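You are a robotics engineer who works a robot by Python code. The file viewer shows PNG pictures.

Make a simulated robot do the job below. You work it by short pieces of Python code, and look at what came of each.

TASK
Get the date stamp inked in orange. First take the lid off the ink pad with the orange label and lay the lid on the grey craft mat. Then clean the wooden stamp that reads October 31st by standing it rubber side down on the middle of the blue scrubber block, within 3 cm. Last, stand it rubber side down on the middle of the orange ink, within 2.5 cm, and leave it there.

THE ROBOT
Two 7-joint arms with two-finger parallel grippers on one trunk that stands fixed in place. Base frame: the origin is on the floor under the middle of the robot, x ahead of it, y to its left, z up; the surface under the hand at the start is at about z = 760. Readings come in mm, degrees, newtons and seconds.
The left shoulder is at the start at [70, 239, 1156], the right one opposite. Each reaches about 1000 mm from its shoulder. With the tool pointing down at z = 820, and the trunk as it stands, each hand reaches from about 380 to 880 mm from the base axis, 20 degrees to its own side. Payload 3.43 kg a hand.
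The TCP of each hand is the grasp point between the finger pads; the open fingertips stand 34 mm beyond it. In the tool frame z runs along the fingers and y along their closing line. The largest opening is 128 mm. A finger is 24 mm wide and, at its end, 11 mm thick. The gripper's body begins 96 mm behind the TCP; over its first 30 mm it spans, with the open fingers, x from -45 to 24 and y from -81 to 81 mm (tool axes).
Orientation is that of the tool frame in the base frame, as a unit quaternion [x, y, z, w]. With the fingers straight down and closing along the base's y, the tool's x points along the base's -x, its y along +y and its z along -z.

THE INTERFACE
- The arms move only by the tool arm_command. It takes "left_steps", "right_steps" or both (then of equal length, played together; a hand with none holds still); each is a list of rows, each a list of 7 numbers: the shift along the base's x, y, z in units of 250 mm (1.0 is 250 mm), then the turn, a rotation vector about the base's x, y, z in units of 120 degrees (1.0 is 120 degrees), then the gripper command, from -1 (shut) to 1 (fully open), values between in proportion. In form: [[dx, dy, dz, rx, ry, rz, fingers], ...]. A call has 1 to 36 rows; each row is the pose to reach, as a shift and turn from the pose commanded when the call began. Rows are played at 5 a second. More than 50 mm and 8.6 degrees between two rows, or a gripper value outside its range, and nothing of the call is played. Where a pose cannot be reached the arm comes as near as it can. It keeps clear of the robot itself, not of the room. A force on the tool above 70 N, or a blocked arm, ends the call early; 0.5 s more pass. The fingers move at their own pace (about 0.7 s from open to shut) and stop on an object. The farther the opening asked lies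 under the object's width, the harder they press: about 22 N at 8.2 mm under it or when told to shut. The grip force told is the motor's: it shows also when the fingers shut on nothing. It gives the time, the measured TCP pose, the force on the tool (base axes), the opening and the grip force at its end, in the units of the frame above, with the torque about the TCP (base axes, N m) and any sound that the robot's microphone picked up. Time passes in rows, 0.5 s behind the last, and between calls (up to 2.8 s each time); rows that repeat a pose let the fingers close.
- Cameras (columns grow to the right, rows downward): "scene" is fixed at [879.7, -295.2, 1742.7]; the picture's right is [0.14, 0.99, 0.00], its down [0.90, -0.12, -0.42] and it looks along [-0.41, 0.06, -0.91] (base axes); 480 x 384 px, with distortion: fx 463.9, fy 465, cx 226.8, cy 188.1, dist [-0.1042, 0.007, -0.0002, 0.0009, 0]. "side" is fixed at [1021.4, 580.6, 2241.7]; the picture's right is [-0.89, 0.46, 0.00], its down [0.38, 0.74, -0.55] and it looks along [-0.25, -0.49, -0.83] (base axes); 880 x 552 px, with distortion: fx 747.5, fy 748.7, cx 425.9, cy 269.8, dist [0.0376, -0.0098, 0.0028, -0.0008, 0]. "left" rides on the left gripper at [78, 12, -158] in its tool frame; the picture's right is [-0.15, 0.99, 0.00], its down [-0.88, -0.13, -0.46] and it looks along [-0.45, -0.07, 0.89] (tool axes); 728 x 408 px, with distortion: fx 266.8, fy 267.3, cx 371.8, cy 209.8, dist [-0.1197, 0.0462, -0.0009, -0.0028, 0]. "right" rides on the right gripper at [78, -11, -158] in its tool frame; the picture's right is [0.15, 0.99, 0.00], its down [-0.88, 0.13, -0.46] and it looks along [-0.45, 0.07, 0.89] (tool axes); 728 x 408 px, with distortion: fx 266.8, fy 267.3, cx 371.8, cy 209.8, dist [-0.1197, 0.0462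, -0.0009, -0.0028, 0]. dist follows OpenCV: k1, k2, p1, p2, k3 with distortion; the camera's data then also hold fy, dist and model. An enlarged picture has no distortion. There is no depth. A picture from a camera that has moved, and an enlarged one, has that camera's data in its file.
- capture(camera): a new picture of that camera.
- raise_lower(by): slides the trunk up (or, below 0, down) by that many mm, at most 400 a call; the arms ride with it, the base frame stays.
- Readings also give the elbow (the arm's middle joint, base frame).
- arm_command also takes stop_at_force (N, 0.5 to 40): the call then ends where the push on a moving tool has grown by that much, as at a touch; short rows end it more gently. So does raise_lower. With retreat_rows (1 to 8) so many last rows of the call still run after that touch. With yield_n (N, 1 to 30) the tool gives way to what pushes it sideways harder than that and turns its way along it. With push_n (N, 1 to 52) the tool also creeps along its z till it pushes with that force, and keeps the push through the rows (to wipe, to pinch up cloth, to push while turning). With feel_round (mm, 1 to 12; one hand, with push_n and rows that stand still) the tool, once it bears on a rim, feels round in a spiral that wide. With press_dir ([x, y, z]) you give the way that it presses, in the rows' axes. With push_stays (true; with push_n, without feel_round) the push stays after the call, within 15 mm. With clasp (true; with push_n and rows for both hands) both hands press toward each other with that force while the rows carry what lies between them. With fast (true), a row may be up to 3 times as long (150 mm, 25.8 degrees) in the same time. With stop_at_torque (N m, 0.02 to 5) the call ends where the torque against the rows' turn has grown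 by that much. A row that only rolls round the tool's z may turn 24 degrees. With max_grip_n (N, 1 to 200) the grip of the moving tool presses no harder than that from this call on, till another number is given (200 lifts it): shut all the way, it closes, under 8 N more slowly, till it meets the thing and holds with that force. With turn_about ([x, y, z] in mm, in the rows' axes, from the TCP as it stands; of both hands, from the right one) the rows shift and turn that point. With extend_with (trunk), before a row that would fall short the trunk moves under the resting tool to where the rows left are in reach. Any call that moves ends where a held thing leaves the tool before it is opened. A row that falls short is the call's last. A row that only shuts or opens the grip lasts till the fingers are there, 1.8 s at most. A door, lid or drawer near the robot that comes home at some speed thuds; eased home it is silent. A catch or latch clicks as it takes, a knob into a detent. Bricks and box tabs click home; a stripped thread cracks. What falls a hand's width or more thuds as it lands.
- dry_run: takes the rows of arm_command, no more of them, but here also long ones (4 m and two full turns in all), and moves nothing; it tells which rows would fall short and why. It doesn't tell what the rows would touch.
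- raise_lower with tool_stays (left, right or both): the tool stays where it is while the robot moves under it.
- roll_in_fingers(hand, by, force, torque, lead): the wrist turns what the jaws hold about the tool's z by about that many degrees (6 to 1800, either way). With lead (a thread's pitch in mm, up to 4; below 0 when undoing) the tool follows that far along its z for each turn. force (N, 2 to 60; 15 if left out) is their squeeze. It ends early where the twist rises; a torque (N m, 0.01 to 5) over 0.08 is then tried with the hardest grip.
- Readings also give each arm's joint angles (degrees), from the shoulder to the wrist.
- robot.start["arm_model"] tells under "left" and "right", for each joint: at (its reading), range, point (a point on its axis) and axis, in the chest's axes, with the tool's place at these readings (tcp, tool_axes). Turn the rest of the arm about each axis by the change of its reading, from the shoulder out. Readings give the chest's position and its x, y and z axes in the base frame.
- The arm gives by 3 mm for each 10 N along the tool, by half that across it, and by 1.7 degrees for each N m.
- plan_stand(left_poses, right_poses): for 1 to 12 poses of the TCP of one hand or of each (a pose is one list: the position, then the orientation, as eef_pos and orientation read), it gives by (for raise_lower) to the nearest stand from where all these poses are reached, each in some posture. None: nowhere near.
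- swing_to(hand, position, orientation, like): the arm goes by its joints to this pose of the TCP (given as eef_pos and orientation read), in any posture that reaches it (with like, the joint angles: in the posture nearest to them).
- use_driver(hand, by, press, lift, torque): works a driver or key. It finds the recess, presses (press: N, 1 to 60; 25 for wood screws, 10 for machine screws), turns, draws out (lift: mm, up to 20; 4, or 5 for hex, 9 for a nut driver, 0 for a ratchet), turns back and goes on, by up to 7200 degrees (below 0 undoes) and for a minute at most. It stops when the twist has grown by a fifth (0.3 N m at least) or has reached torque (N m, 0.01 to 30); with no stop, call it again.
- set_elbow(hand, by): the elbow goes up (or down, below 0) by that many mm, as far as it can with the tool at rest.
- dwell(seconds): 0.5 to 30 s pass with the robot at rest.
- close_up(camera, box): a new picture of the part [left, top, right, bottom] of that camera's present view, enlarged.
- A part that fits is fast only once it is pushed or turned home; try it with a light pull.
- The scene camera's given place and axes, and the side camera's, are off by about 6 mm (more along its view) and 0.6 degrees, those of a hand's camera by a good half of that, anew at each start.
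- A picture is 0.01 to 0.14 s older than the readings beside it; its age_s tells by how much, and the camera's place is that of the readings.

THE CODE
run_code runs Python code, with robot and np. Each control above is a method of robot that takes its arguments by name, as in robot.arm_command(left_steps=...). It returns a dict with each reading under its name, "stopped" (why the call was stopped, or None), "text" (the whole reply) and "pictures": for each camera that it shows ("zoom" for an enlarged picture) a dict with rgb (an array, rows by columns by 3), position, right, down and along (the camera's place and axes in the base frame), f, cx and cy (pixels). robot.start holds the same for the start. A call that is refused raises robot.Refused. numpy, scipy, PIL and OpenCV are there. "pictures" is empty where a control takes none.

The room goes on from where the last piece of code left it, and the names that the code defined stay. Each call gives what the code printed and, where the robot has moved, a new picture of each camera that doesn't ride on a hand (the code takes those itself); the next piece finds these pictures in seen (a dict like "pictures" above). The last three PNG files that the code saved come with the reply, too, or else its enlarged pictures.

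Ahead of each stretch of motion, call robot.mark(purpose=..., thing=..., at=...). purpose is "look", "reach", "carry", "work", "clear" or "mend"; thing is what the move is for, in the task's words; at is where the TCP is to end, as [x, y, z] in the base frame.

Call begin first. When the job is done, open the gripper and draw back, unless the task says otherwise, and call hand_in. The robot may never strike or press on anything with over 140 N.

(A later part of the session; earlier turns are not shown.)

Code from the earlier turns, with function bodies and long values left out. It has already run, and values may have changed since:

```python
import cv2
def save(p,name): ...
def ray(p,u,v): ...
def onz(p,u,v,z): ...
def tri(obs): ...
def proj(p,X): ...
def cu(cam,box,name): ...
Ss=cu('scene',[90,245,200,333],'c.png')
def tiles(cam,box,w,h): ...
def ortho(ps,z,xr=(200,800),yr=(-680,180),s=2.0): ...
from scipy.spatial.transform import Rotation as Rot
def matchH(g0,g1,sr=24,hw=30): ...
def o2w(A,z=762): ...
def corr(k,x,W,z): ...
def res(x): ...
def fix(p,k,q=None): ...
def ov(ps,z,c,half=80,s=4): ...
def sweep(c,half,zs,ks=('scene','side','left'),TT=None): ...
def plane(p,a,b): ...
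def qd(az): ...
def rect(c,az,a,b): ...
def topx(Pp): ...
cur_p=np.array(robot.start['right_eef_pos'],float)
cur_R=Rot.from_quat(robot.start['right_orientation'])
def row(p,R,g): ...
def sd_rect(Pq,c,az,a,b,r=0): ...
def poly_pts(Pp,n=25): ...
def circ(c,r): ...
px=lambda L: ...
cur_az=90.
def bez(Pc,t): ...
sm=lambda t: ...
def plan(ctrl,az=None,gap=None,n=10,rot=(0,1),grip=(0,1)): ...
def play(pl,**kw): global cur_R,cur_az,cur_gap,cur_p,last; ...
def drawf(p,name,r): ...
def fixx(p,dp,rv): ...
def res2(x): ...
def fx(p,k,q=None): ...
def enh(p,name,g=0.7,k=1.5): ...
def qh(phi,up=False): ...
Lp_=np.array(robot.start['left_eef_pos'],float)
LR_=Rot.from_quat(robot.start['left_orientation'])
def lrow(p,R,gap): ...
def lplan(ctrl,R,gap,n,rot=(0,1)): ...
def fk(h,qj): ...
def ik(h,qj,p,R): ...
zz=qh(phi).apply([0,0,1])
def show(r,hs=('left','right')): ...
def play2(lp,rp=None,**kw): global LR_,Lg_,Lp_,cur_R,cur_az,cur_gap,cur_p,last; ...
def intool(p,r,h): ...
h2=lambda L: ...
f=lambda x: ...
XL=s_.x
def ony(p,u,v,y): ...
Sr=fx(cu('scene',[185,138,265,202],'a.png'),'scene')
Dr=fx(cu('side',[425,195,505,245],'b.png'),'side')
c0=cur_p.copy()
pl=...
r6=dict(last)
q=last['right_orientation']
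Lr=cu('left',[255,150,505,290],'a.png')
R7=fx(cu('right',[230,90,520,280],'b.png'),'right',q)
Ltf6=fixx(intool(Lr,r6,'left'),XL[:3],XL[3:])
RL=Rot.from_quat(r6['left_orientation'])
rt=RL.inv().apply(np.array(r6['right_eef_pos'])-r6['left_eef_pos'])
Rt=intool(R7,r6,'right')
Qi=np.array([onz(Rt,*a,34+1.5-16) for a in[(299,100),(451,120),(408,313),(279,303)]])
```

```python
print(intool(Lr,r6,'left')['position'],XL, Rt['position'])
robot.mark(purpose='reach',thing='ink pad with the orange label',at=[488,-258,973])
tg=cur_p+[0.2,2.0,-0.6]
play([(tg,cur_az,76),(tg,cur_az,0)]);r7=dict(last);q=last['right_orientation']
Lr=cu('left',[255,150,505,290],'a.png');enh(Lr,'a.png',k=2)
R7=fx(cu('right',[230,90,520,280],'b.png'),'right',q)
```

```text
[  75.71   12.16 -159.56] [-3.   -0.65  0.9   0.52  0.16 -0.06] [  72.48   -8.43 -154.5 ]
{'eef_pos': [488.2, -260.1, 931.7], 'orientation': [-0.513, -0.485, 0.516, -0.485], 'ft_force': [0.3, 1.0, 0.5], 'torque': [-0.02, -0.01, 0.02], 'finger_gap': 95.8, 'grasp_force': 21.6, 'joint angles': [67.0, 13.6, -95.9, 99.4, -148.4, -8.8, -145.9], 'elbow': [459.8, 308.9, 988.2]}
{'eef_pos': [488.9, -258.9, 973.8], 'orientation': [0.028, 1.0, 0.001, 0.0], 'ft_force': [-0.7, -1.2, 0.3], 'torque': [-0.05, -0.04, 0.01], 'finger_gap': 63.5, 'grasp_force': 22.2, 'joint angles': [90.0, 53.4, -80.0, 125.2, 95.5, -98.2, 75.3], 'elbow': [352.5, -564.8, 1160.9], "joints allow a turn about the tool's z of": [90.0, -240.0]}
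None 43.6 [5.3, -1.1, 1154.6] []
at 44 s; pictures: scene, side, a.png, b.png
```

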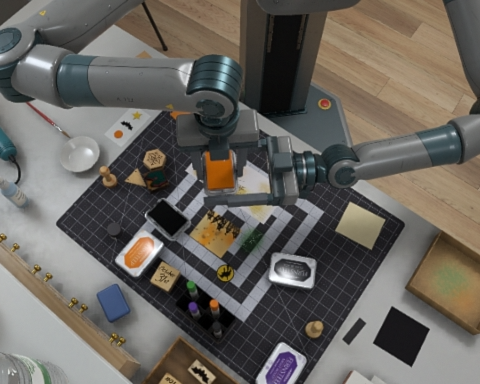

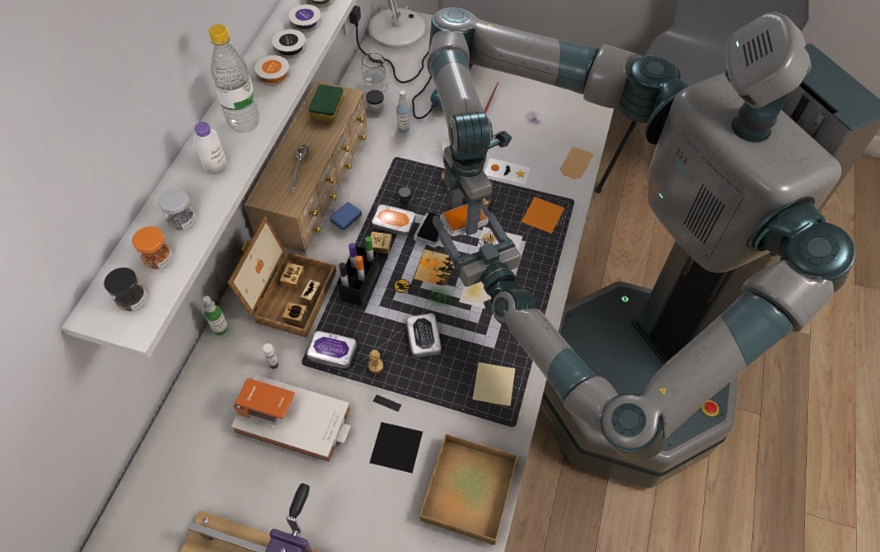

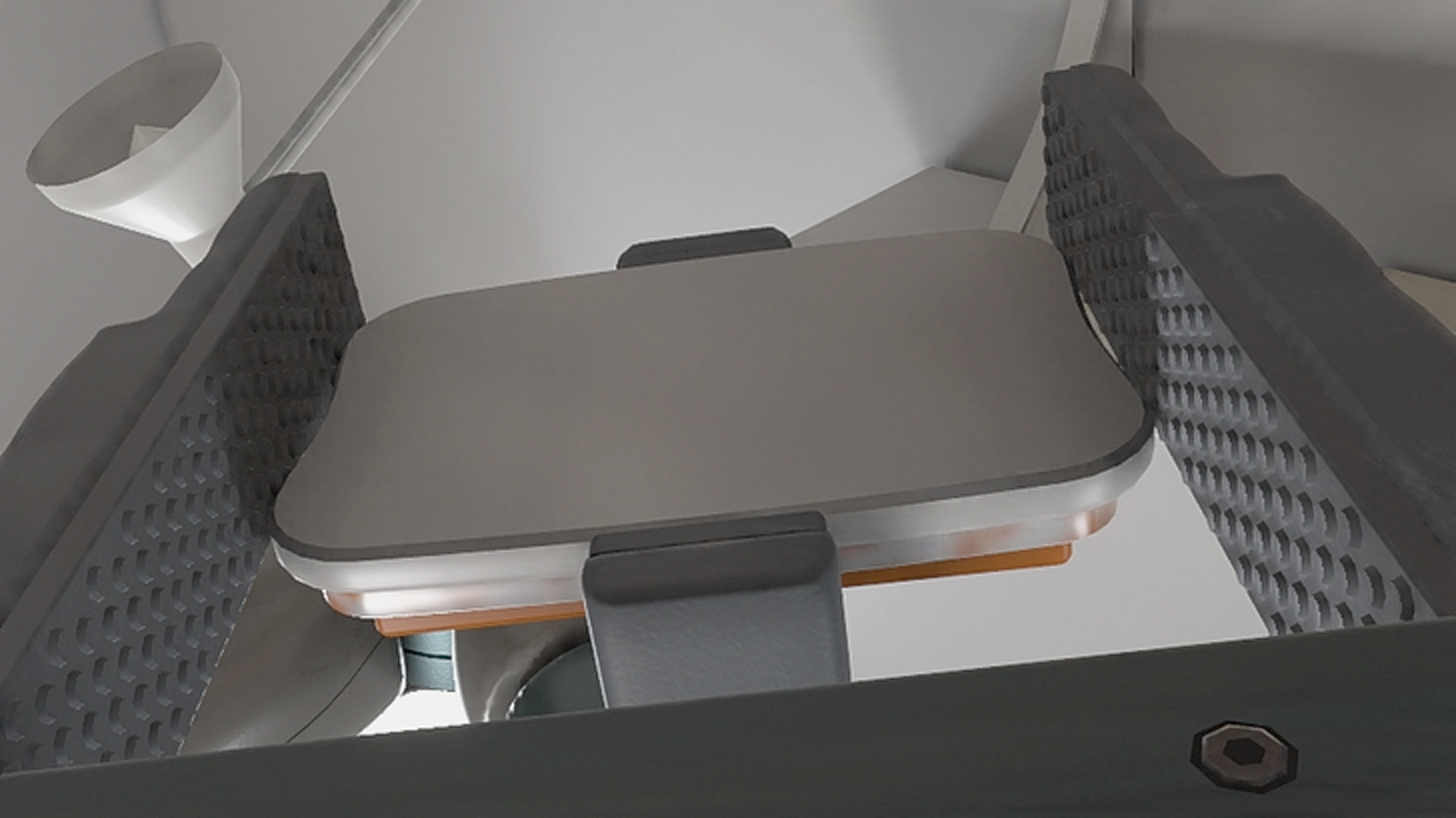

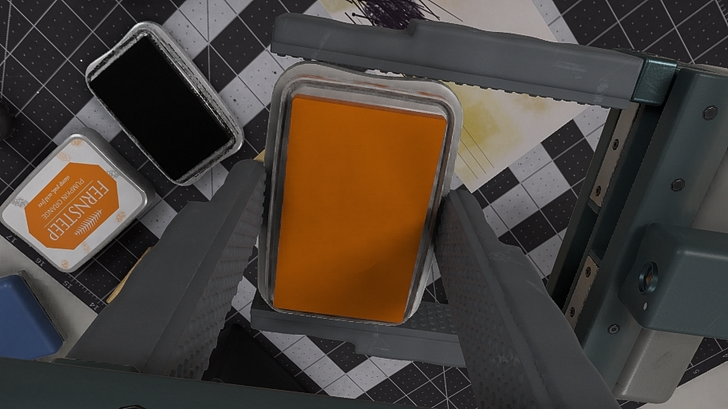

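```python
robot.mark(purpose='clear',thing='base of the ink pad with the orange label',at=[494,-140,932])
play2([(Lp_,LR_,120)])
assert 60<last['right_finger_gap']<66 and last['right_grasp_force']>15
c0=cur_p.copy();n=18
rp=plan([c0+zz*150,[470.3,-570,980],[470.3,-570,900],[470.3,-570,812]],az=39,n=n,rot=(0.25,0.8))
lp=lplan([Lp_-zz*120],LR_,120,10);lp+=[lp[-1]]*(n-10)
print(np.array([list(p)+[a] for p,a,g in rp]))
robot.mark(purpose='carry',thing='ink pad with the orange label',at=[469.5,-570,797])
play2(lp,rp)
if not last['stopped']:
    play([(np.array([470.3,-570,z]),cur_az,0) for z in(808,803.5,799.5,797,795.5,794.7)],stop_at_force=5)
q=last['right_orientation']
R8=fx(cu('right',[230,90,520,280],'b.png'),'right',q)
D8=fx(cu('side',[365,135,455,192],'a.png'),'side')
```

```text
{'eef_pos': [488.0, -261.1, 933.2], 'orientation': [-0.512, -0.486, 0.517, -0.484], 'ft_force': [-0.1, 0.7, -0.6], 'mean force': [-0.06, 0.77, -0.05], 'torque': [0.01, -0.03, 0.04], 'finger_gap': 119.7, 'grasp_force': 0.1, 'joint angles': [67.1, 13.5, -95.9, 99.3, -148.4, -8.8, -145.8], 'elbow': [456.6, 307.6, 985.2], "joints allow a turn about the tool's z of": [40.0, -350.0]}
{'eef_pos': [488.9, -258.6, 973.5], 'orientation': [0.028, 1.0, 0.001, 0.0], 'ft_force': [0.8, -0.5, 0.3], 'mean force': [0.05, -0.76, 0.32], 'torque': [0.01, 0.0, 0.01], 'finger_gap': 63.5, 'grasp_force': 22.3, 'joint angles': [90.0, 53.4, -80.0, 125.2, 95.5, -98.1, 75.4], 'elbow': [352.5, -564.8, 1160.9]}
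None 44.2 [5.3, -1.1, 1154.6] []
[[ 489.61 -262.18  970.7    87.  ]
 [ 489.05 -272.64  970.73   87.  ]
 [ 488.15 -289.05  970.79   87.  ]
 [ 486.95 -310.55  970.87   87.  ]
 [ 485.45 -336.28  970.83   86.65]
 [ 483.71 -365.4   970.39   84.03]
 [ 481.77 -397.04  969.11   79.36]
 [ 479.67 -430.29  966.35   73.24]
 [ 477.49 -464.08  961.14   66.26]
 [ 475.31 -497.03  952.04   59.02]
 [ 473.3  -526.77  937.11   52.1 ]
 [ 471.74 -549.45  915.21   46.1 ]
 [ 470.84 -562.37  889.2    41.61]
 [ 470.46 -567.82  864.04   39.23]
 [ 470.33 -569.57  842.59   39.  ]
 [ 470.3  -569.96  826.16   39.  ]
 [ 470.3  -570.    815.68   39.  ]
 [ 470.3  -570.    812.     39.  ]]
{'eef_pos': [493.7, -139.4, 931.5], 'orientation': [-0.512, -0.486, 0.516, -0.485], 'ft_force': [-0.3, 0.9, 0.4], 'torque': [0.01, 0.01, -0.01], 'finger_gap': 119.7, 'grasp_force': 0.1, 'joint angles': [70.9, 28.6, -100.9, 107.7, -149.7, -16.8, -143.9], 'elbow': [436.6, 417.7, 1021.3], "joints allow a turn about the tool's z of": [40.0, -350.0]}
{'eef_pos': [468.6, -567.8, 813.8], 'orientation': [0.428, 0.904, -0.001, -0.002], 'ft_force': [-0.5, 0.2, 0.2], 'torque': [0.03, 0.01, 0.0], 'finger_gap': 63.5, 'grasp_force': 21.9, 'joint angles': [71.5, 83.0, -85.5, 104.8, 84.0, -77.2, 73.2], 'elbow': [150.8, -661.5, 1132.3], "joints allow a turn about the tool's z of": [90.0, -240.0]}
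None 48.3 [2.8, -1.6, 1155.9] []
{'eef_pos': [493.7, -139.3, 931.5], 'orientation': [-0.514, -0.485, 0.516, -0.484], 'ft_force': [-0.3, -0.2, 0.0], 'torque': [0.01, 0.01, -0.01], 'finger_gap': 119.7, 'grasp_force': 0.0, 'joint angles': [70.8, 28.6, -100.9, 107.6, -149.8, -16.9, -144.0], 'elbow': [436.1, 415.7, 1020.8]}
{'eef_pos': [468.6, -570.3, 797.9], 'orientation': [0.428, 0.904, -0.001, -0.001], 'ft_force': [0.3, 0.2, 0.8], 'torque': [0.01, -0.07, 0.02], 'finger_gap': 63.5, 'grasp_force': 21.9, 'joint angles': [73.0, 82.5, -89.9, 103.9, 83.5, -74.3, 73.1], 'elbow': [156.3, -660.6, 1131.4], "joints allow a turn about the tool's z of": [90.0, -240.0]}
None 49.7 [4.9, -1.8, 1156.6] []
at 50 s; pictures: scene, side, b.png, a.png
```

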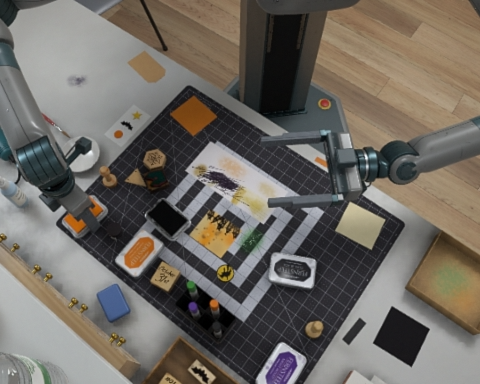

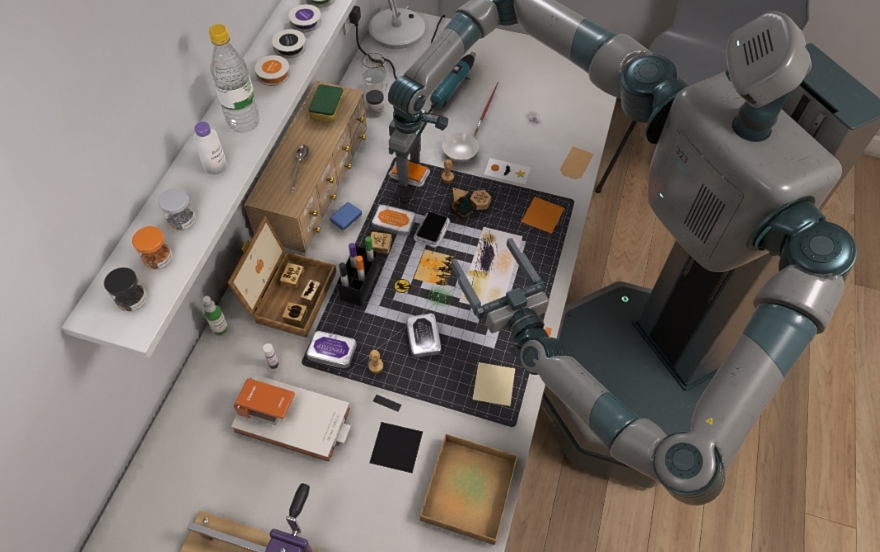

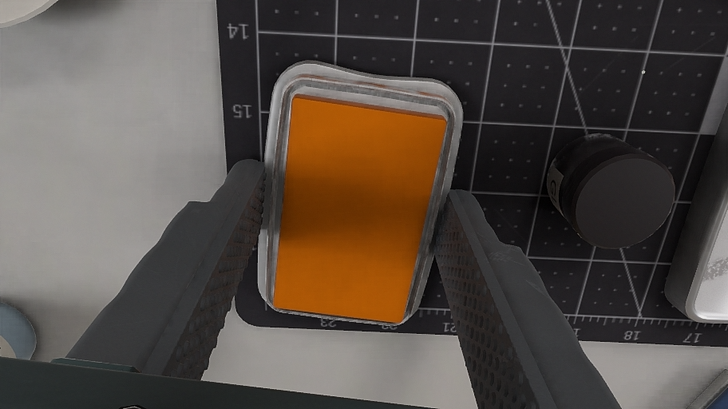

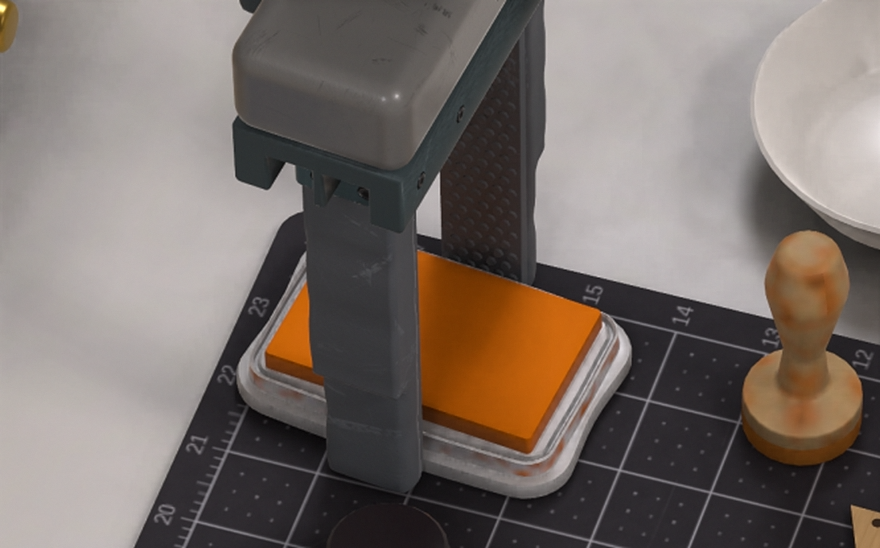

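```python
robot.mark(purpose='clear',thing='ink pad with the orange label',at=[469,-570,797])
play([(cur_p+[0,0,-0.4],cur_az,0),(cur_p+[0,0,-0.4],cur_az,76)])
c0=cur_p.copy();sx,sy=636.6,-395.8
pl=plan([c0+[0,0,80],c0+[0,0,100],[sx,sy,895],[sx,sy,885],[sx,sy,802.7]],az=-36,gap=76,n=21,rot=(0.12,0.82))
print(np.array([list(p)+[a] for p,a,g in pl]))
d=robot.dry_run(right_steps=[row(p,qd(a),g/64-1) for p,a,g in pl])['text'];print(d)
```

```text
{'eef_pos': [493.7, -139.3, 931.5], 'orientation': [-0.512, -0.486, 0.516, -0.485], 'ft_force': [0.1, -0.2, -0.7], 'torque': [0.01, 0.0, -0.03], 'finger_gap': 119.7, 'grasp_force': 0.0, 'joint angles': [70.8, 28.6, -100.9, 107.5, -149.8, -16.9, -144.0], 'elbow': [436.1, 415.7, 1020.8]}
{'eef_pos': [469.0, -569.3, 796.9], 'orientation': [0.434, 0.901, -0.001, 0.0], 'ft_force': [-0.5, 0.0, 2.1], 'torque': [0.03, -0.06, 0.06], 'finger_gap': 76.2, 'grasp_force': 0.1, 'joint angles': [72.9, 82.5, -89.8, 103.8, 83.5, -74.1, 73.5], 'elbow': [151.6, -659.0, 1131.0], "joints allow a turn about the tool's z of": [90.0, -240.0]}
None 50.4 [4.8, -1.6, 1156.6] []
[[ 470.3  -570.    796.59   39.  ]
 [ 470.32 -569.98  803.17   39.  ]
 [ 470.52 -569.77  813.58   38.77]
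 [ 471.54 -568.7   827.28   36.87]
 [ 475.08 -564.99  843.13   33.32]
 [ 483.33 -556.35  858.01   28.38]
 [ 495.85 -543.24  868.93   22.35]
 [ 510.77 -527.61  876.15   15.5 ]
 [ 526.99 -510.62  880.73    8.13]
 [ 543.89 -492.91  883.29    0.51]
 [ 561.03 -474.95  884.11   -7.08]
 [ 578.02 -457.16  883.2   -14.34]
 [ 594.42 -439.98  880.33  -21.01]
 [ 609.7  -423.98  874.85  -26.78]
 [ 622.82 -410.24  865.52  -31.39]
 [ 631.67 -400.97  851.44  -34.54]
 [ 635.38 -397.08  835.68  -35.95]
 [ 636.39 -396.02  821.98  -36.  ]
 [ 636.58 -395.82  811.57  -36.  ]
 [ 636.6  -395.8   804.99  -36.  ]
 [ 636.6  -395.8   802.7   -36.  ]]
every row is in reach
at 50 s; pictures: scene, side
```

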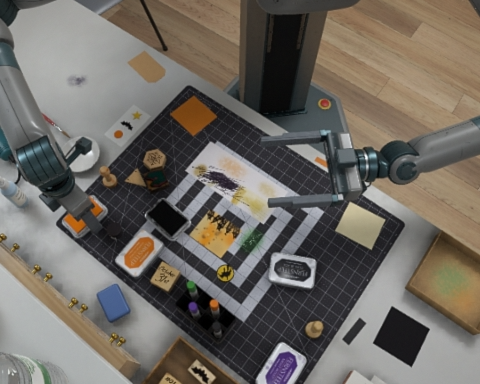

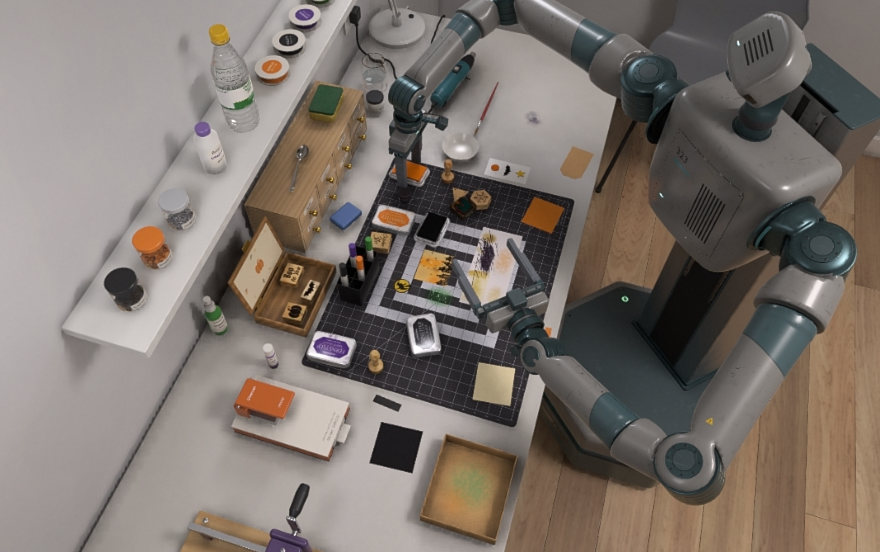

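```python
pl=plan([c0+[0,0,70],c0+[0,0,85],[sx,sy,880],[sx,sy,870],[sx,sy,802.7]],az=-36,gap=76,n=19,rot=(0.14,0.82))
robot.mark(purpose='reach',thing='wooden stamp that reads October 31st',at=[635.5,-395.8,805])
play(pl);q=last['right_orientation'];r9=dict(last)
R9=fx(cu('right',[250,100,500,260],'b.png'),'right',q)
D9=fx(cu('side',[325,130,445,280],'a.png'),'side')
S9=fx(cu('scene',[45,183,125,247],'c.png'),'scene')
```

```text
Traceback (most recent call last):
  File "code43", line 3, in <module>
    play(pl);q=last['right_orientation'];r9=dict(last)
    ~~~~^^^^
  File "code13", line 23, in play
    last=robot.arm_command(right_steps=[row(p,qd(a),g/64-1) for p,a,g in pl],**kw)
Refused: row 10 steps farther than a row can; nothing moved
at 50 s; pictures: scene, side
```

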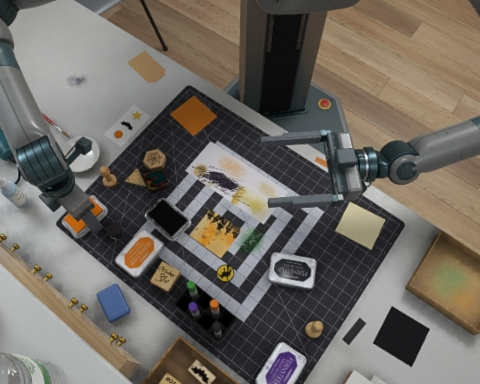

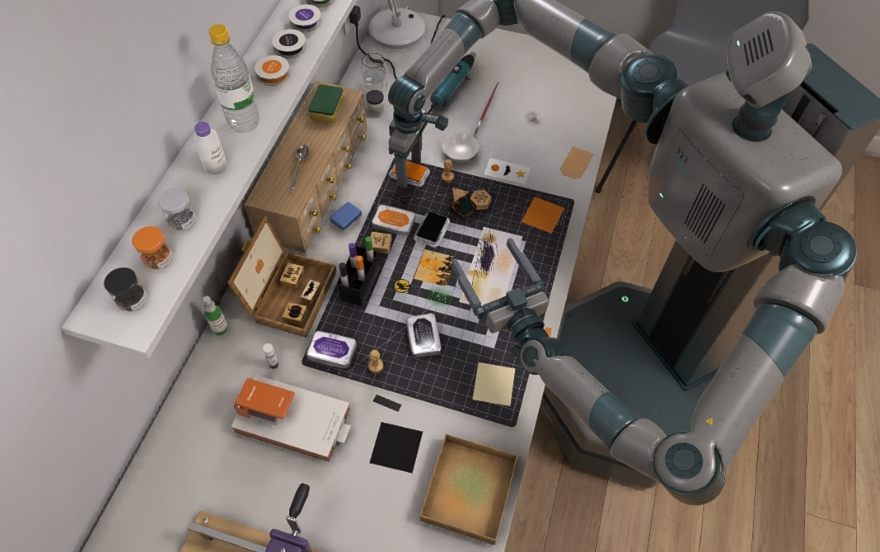

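```python
pl=plan([c0+[0,0,70],c0+[0,0,85],[sx,sy,880],[sx,sy,870],[sx,sy,802.7]],az=-36,gap=76,n=20,rot=(0.13,0.82))
robot.mark(purpose='reach',thing='wooden stamp that reads October 31st',at=[635.5,-395.8,805])
play(pl);q=last['right_orientation'];r9=dict(last)
R9=fx(cu('right',[250,100,500,260],'b.png'),'right',q)
D9=fx(cu('side',[325,130,445,280],'a.png'),'side')
S9=fx(cu('scene',[45,183,125,247],'c.png'),'scene')
```

```text
{'eef_pos': [493.8, -139.3, 931.5], 'orientation': [-0.512, -0.486, 0.517, -0.485], 'ft_force': [0.2, 0.1, 0.4], 'torque': [0.0, 0.03, -0.02], 'finger_gap': 119.7, 'grasp_force': 0.1, 'joint angles': [71.0, 28.7, -100.8, 108.0, -149.6, -16.5, -143.9], 'elbow': [438.2, 416.7, 1022.7]}
{'eef_pos': [634.8, -394.0, 804.1], 'orientation': [0.891, 0.453, 0.0, -0.002], 'ft_force': [0.2, 0.6, -0.4], 'torque': [0.01, -0.02, 0.01], 'finger_gap': 76.2, 'grasp_force': 0.1, 'joint angles': [76.6, 53.7, -86.5, 89.8, 82.0, -82.6, 162.5], 'elbow': [341.0, -563.9, 1090.3], "joints allow a turn about the tool's z of": [10.0, -330.0]}
None 54.9 [4.9, -0.9, 1153.3] []
at 55 s; pictures: scene, side, b.png, a.png, c.png
```

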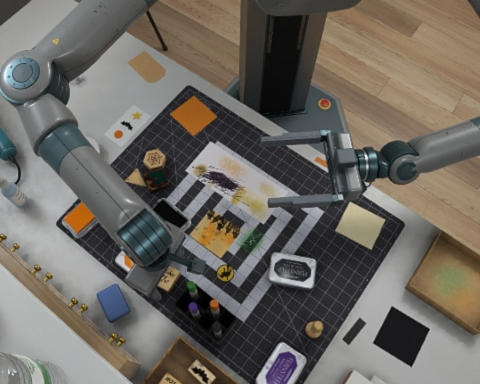

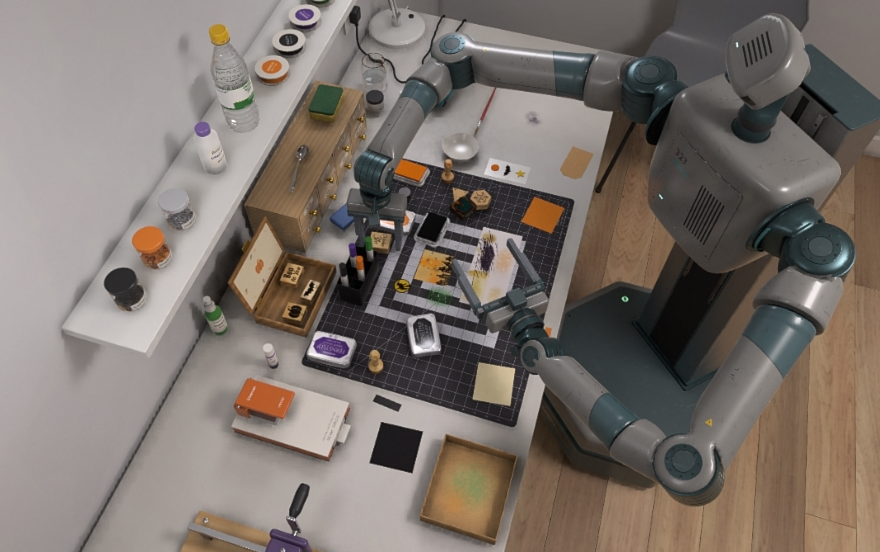

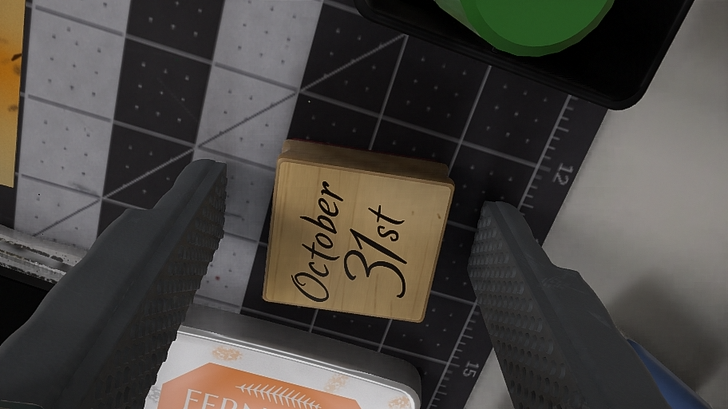

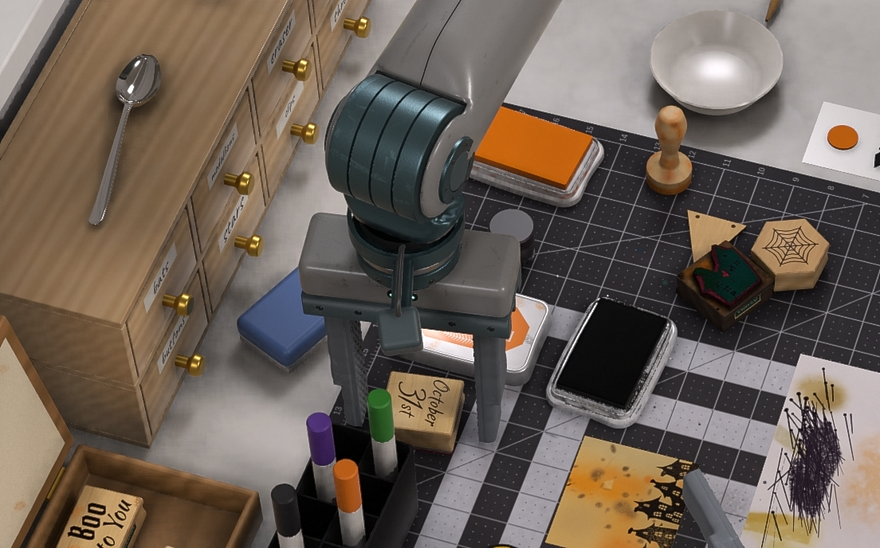

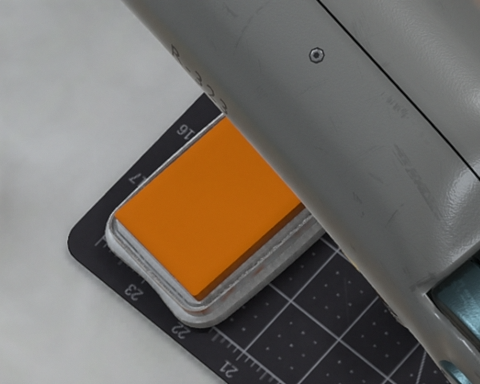

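```python
Qs=np.array([onz(R9,*a,786.1) for a in[(277,155),(456,184),(422,323),(262,299)]]);t=np.array(r9['right_eef_pos'])
print(Qs,Qs.mean(0),Rot.from_quat(q).inv().apply(Qs-t), Rot.from_quat(q).inv().apply(Qs.mean(0)-t))
im=np.asarray(Ss['rgb']).astype(int);m=((im[...,2]-im[...,0]>35)&(im[...,1]>im[...,0])).astype(np.uint8);m[:,260:]=0
cn=max(cv2.findContours(m,cv2.RETR_EXTERNAL,cv2.CHAIN_APPROX_NONE)[0],key=len)[:,0]
W=np.array([onz(fx(Ss,'scene'),u,v,778) for u,v in cn]);print('scrubber',cv2.minAreaRect(W[:,:2].astype(np.float32)))
Qi=np.array([onz(R8,*a,779) for a in[(292,98),(446,119),(403,313),(274,303)]]);print('ink',Qi,Qi.mean(0))
print([onz(S9,*a,778.6) for a in[(114,214),(197,295)]],[onz(D9,*a,778.6) for a in[(592,137),(566,181)]])
c0=cur_p.copy()
pl=plan([c0+[0,0,60],[676,-509,880],[676,-509,834]],az=21.5,gap=48,n=15,rot=(0.22,0.95))
print(np.array([list(p)+[a] for p,a,g in pl]))
print(robot.dry_run(right_steps=[row(p,qd(a),g/64-1) for p,a,g in pl+[([676,-509,820],21.5,48)]])['text'])
```

```text
[[ 627.58 -366.45  786.1 ]
 [ 666.99 -396.15  786.1 ]
 [ 640.07 -432.09  786.1 ]
 [ 601.05 -402.4   786.1 ]] [ 633.92 -399.27  786.1 ] [[ 17.98 -22.    18.11]
 [ 17.19  27.34  17.93]
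 [-27.7   26.77  17.85]
 [-26.71 -22.25  18.03]] [-4.81  2.46 17.98]
scrubber ((674.1475830078125, -508.6102600097656), (69.10343170166016, 49.117061614990234), 21.929977416992188)
ink [[ 426.35 -555.25  779.  ]
 [ 463.61 -523.91  779.  ]
 [ 509.96 -580.57  779.  ]
 [ 474.32 -613.37  779.  ]] [ 468.56 -568.27  779.  ]
[array([ 474.54, -613.16,  778.6 ]), array([ 511.73, -581.63,  778.6 ])] [array([ 426.52, -553.49,  778.6 ]), array([ 461.21, -525.99,  778.6 ])]
[[ 636.62 -395.85  804.76  -36.  ]
 [ 636.83 -396.46  810.52  -36.  ]
 [ 637.66 -398.85  819.1   -36.  ]
 [ 639.54 -404.24  829.12  -35.33]
 [ 642.59 -413.02  838.96  -32.27]
 [ 646.66 -424.69  847.44  -27.24]
 [ 651.41 -438.34  853.95  -20.74]
 [ 656.52 -453.04  858.23  -13.31]
 [ 661.7  -467.91  860.09   -5.48]
 [ 666.62 -482.04  859.33    2.24]
 [ 670.9  -494.35  855.69    9.31]
 [ 674.03 -503.33  849.26   15.21]
 [ 675.58 -507.79  841.72   19.42]
 [ 675.97 -508.92  836.06   21.41]
 [ 676.   -509.    834.     21.5 ]]
every row is in reach
at 55 s; pictures: scene, side
```

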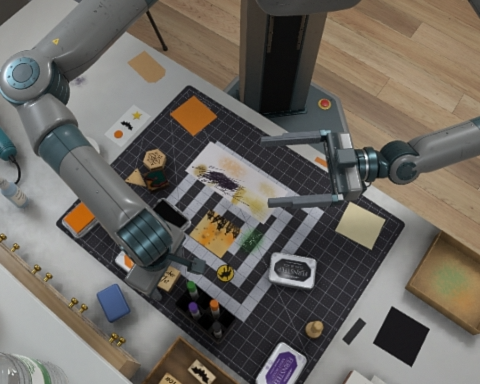

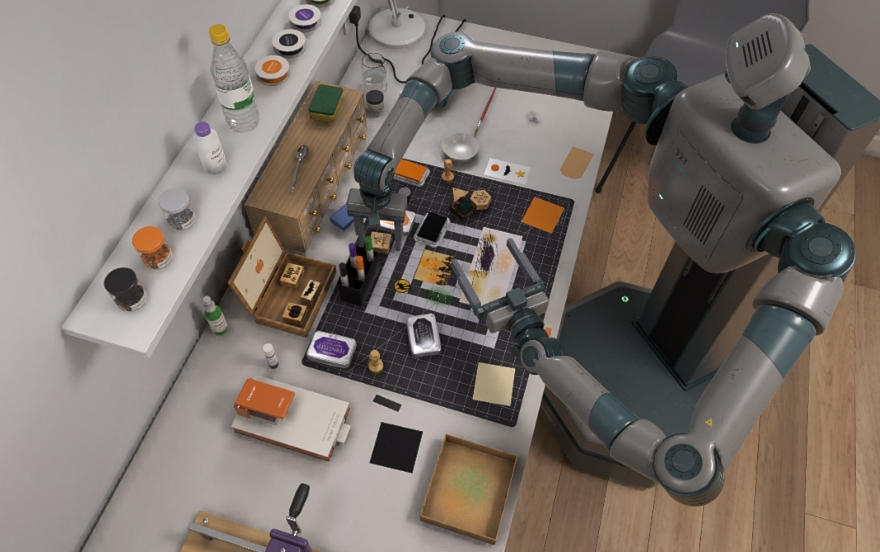

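```python
robot.mark(purpose='reach',thing='wooden stamp that reads October 31st',at=[635,-397,804])
tg=cur_p+cur_R.apply([-2.7,2.0,0])
play([(tg,-36.4,62),(tg,-36.4,0)]);zg=cur_p[2];zgm=last['right_eef_pos'][2]
assert 42<last['right_finger_gap']<53 and last['right_grasp_force']>15
c0=cur_p.copy()
robot.mark(purpose='carry',thing='wooden stamp that reads October 31st',at=[674,-508,825])
play(plan([c0+[0,0,60],[675.2,-507.6,878],[675.2,-507.6,835]],az=21.8,n=15,rot=(0.22,0.95)))
q=last['right_orientation'];r10=dict(last)
R10=fx(cu('right',[250,90,500,260],'b.png'),'right',q)
D10=fx(cu('side',[290,130,410,250],'a.png'),'side')
```

```text
{'eef_pos': [493.7, -139.4, 931.5], 'orientation': [-0.512, -0.486, 0.516, -0.485], 'ft_force': [0.7, -0.9, 0.2], 'torque': [0.01, 0.0, 0.0], 'finger_gap': 119.7, 'grasp_force': 0.1, 'joint angles': [71.0, 28.7, -100.8, 108.0, -149.6, -16.5, -143.9], 'elbow': [438.2, 416.7, 1022.7]}
{'eef_pos': [633.3, -398.2, 805.5], 'orientation': [0.894, 0.449, -0.002, -0.002], 'ft_force': [-0.4, -0.9, 0.4], 'torque': [-0.04, -0.03, 0.03], 'finger_gap': 48.2, 'grasp_force': 21.8, 'joint angles': [76.5, 53.9, -86.3, 89.4, 82.3, -82.7, 162.2], 'elbow': [340.5, -566.9, 1088.5], "joints allow a turn about the tool's z of": [10.0, -330.0]}
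None 56.2 [4.8, -0.9, 1153.3] []
{'eef_pos': [493.8, -139.4, 931.5], 'orientation': [-0.513, -0.485, 0.517, -0.484], 'ft_force': [0.2, 0.2, -0.5], 'torque': [0.03, 0.01, 0.01], 'finger_gap': 119.7, 'grasp_force': 0.0, 'joint angles': [71.0, 28.7, -100.8, 107.9, -149.7, -16.5, -144.0], 'elbow': [438.2, 416.7, 1022.7]}
{'eef_pos': [676.4, -507.5, 836.5], 'orientation': [0.563, 0.827, -0.001, -0.001], 'ft_force': [0.3, -0.3, 0.1], 'torque': [0.01, 0.02, 0.0], 'finger_gap': 48.2, 'grasp_force': 22.1, 'joint angles': [80.8, 54.6, -86.9, 71.1, 86.3, -84.1, 85.0], 'elbow': [341.5, -571.7, 1113.4], "joints allow a turn about the tool's z of": [80.0, -250.0]}
None 59.6 [5.0, -1.5, 1153.5] []
at 60 s; pictures: scene, side, b.png, a.png
```

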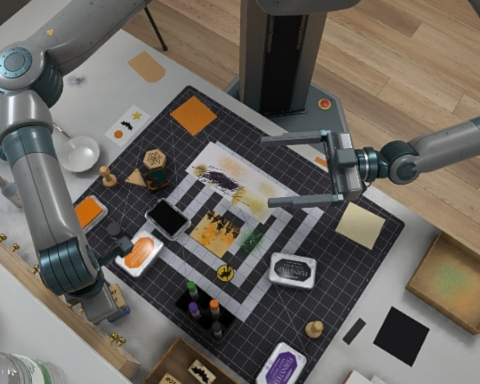

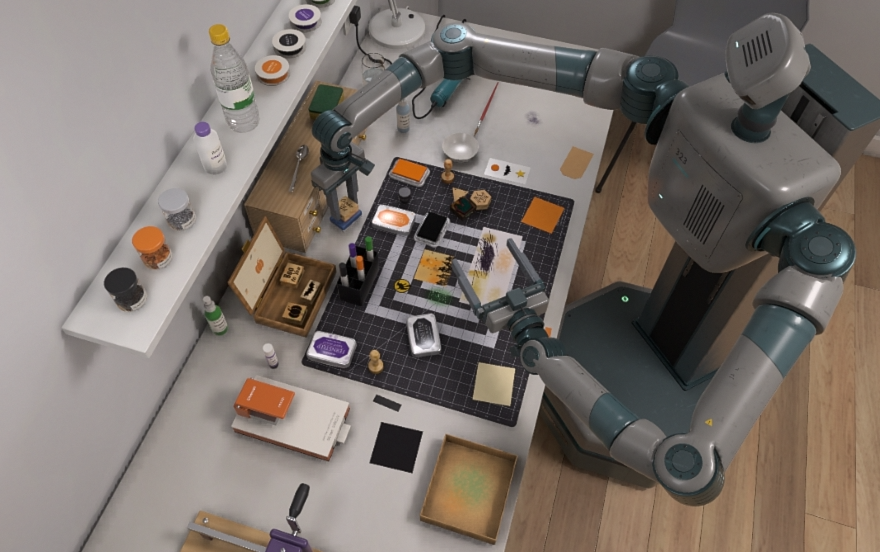

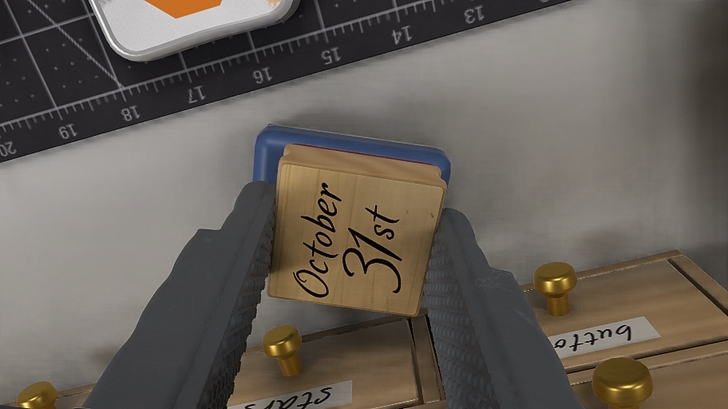

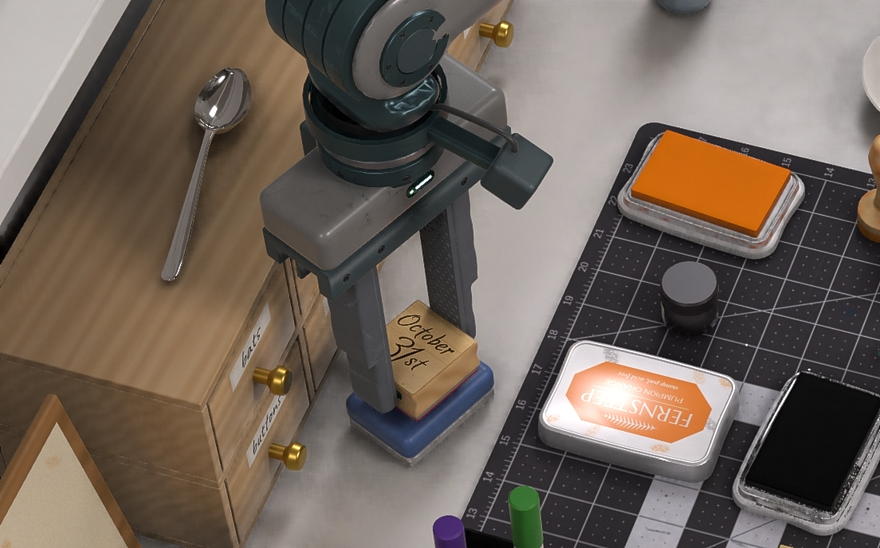

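```python
zt=786.1+r10['right_eef_pos'][2]-zgm
cD=(onz(D10,421,300,zt)+onz(D10,411,393,zt))/2
cH=np.mean([onz(R10,*a,zt) for a in[(279,161),(446,187),(418,316),(266,294)]],0);print(cD,cH,r10['right_eef_pos'])
dxy=np.array([674.3,-508.7])-(cD+cH)[:2]/2;print(dxy);assert np.linalg.norm(dxy)<7
c0=cur_p.copy()
robot.mark(purpose='carry',thing='wooden stamp that reads October 31st',at=[674,-508,825])
play([(np.r_[c0[:2]+dxy*f,z],cur_az,0) for f,z in[(0.4,832.5),(0.8,829.5),(1,827),(1,825.3),(1,824),(1,822.8),(1,821.6),(1,820.5)]],stop_at_force=3)
q=last['right_orientation']
D11=fx(cu('side',[310,175,390,240],'a.png'),'side')
```

```text
[ 673.87 -506.22  817.1 ] [ 676.24 -505.67  817.1 ] [676.4, -507.5, 836.5]
[-0.75 -2.75]
{'eef_pos': [493.8, -139.6, 931.3], 'orientation': [-0.513, -0.486, 0.517, -0.484], 'ft_force': [0.4, 0.3, 0.6], 'torque': [-0.02, -0.04, -0.01], 'finger_gap': 119.7, 'grasp_force': 0.0, 'joint angles': [71.0, 28.6, -100.8, 107.9, -149.7, -16.5, -144.0], 'elbow': [438.2, 416.7, 1022.7]}
{'eef_pos': [673.6, -510.0, 825.3], 'orientation': [0.564, 0.826, -0.001, -0.001], 'ft_force': [-0.2, -0.9, -0.9], 'torque': [0.0, -0.01, -0.02], 'finger_gap': 48.2, 'grasp_force': 21.8, 'joint angles': [79.7, 54.9, -86.7, 71.2, 86.0, -83.2, 84.9], 'elbow': [339.1, -571.9, 1109.2], "joints allow a turn about the tool's z of": [80.0, -250.0]}
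stopped in row 8 (right hand): the force on the tool changed by as much as was asked; the commanded pose now lies on the row's line, as far along as the tool got 61.9 [5.0, -1.6, 1153.4] ["stopped in row 8 (right hand): the force on the tool changed by as much as was asked; the commanded pose now lies on the row's line, as far along as the tool got"]
at 62 s; pictures: scene, side, a.png
```

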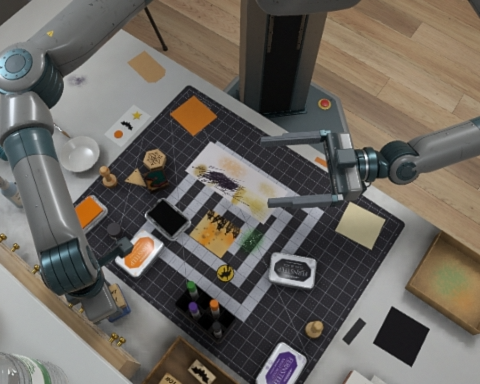

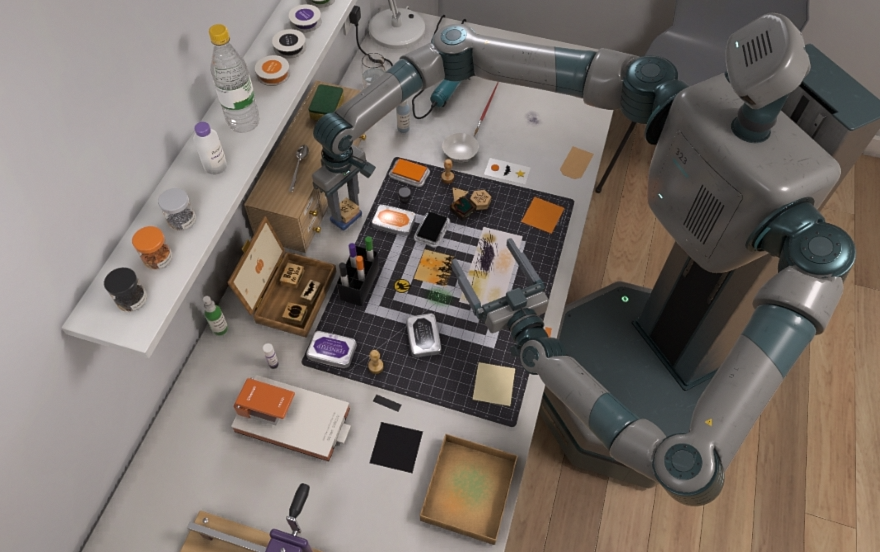

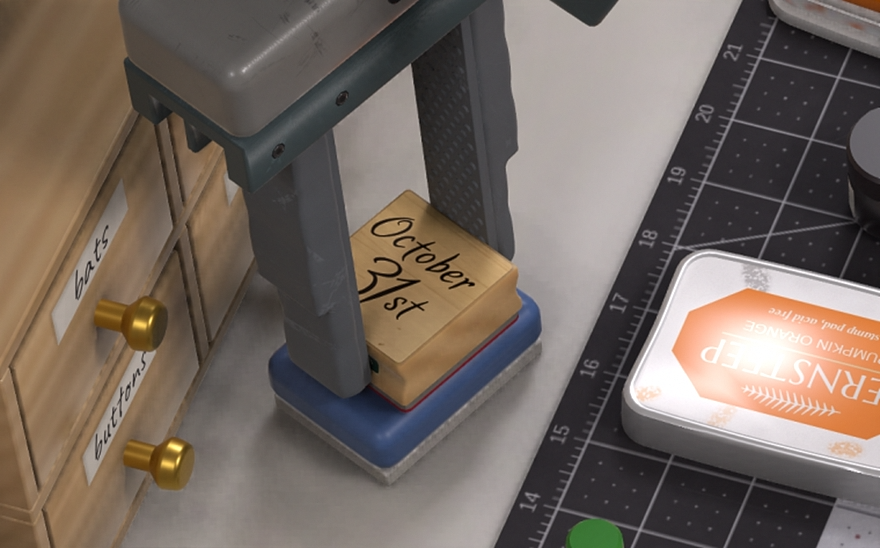

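```python
robot.mark(purpose='clear',thing='wooden stamp that reads October 31st',at=[674,-510,825])
play([(cur_p.copy(),cur_az,72)])
r=robot.dwell(seconds=2.0);q=r['right_orientation'];show(r,('right',))
D12=fx(cu('side',[310,175,390,240],'a.png'),'side')
R12=fx(cu('right',[250,90,500,260],'b.png'),'right',q)
S12=fx(cu('scene',[45,183,125,247],'c.png'),'scene')
```

```text
{'eef_pos': [493.8, -139.3, 931.5], 'orientation': [-0.512, -0.485, 0.518, -0.484], 'ft_force': [-0.4, -0.7, -0.2], 'mean force': [0.06, 0.21, 0.15], 'torque': [-0.03, 0.0, -0.02], 'finger_gap': 119.7, 'grasp_force': 0.1, 'joint angles': [71.0, 28.7, -100.8, 107.9, -149.7, -16.5, -144.0], 'elbow': [438.2, 416.7, 1022.7]}
{'eef_pos': [671.5, -510.1, 825.9], 'orientation': [0.564, 0.826, -0.001, -0.003], 'ft_force': [-0.9, 0.1, 0.4], 'mean force': [-0.1, -0.2, -0.01], 'torque': [-0.02, -0.02, 0.01], 'finger_gap': 72.4, 'grasp_force': 0.1, 'joint angles': [79.6, 55.0, -86.7, 71.2, 86.1, -83.2, 84.8], 'elbow': [339.0, -571.2, 1108.2], "joints allow a turn about the tool's z of": [80.0, -250.0]}
None 62.6 [4.9, -1.5, 1153.5] []
{'eef_pos': [671.4, -510.2, 826.0], 'orientation': [0.564, 0.826, -0.001, -0.003], 'ft_force': [0.1, 0.3, -0.4], 'mean force': [0.04, 0.05, 0.09], 'torque': [0.0, 0.02, 0.01], 'finger_gap': 72.4, 'grasp_force': 0.1, 'joint angles': [79.7, 55.0, -86.7, 71.2, 86.1, -83.2, 84.8], 'elbow': [338.8, -571.2, 1106.1]}
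None 64.7 [4.9, -1.5, 1153.5] []
at 65 s; pictures: scene, side, a.png, b.png, c.png
```

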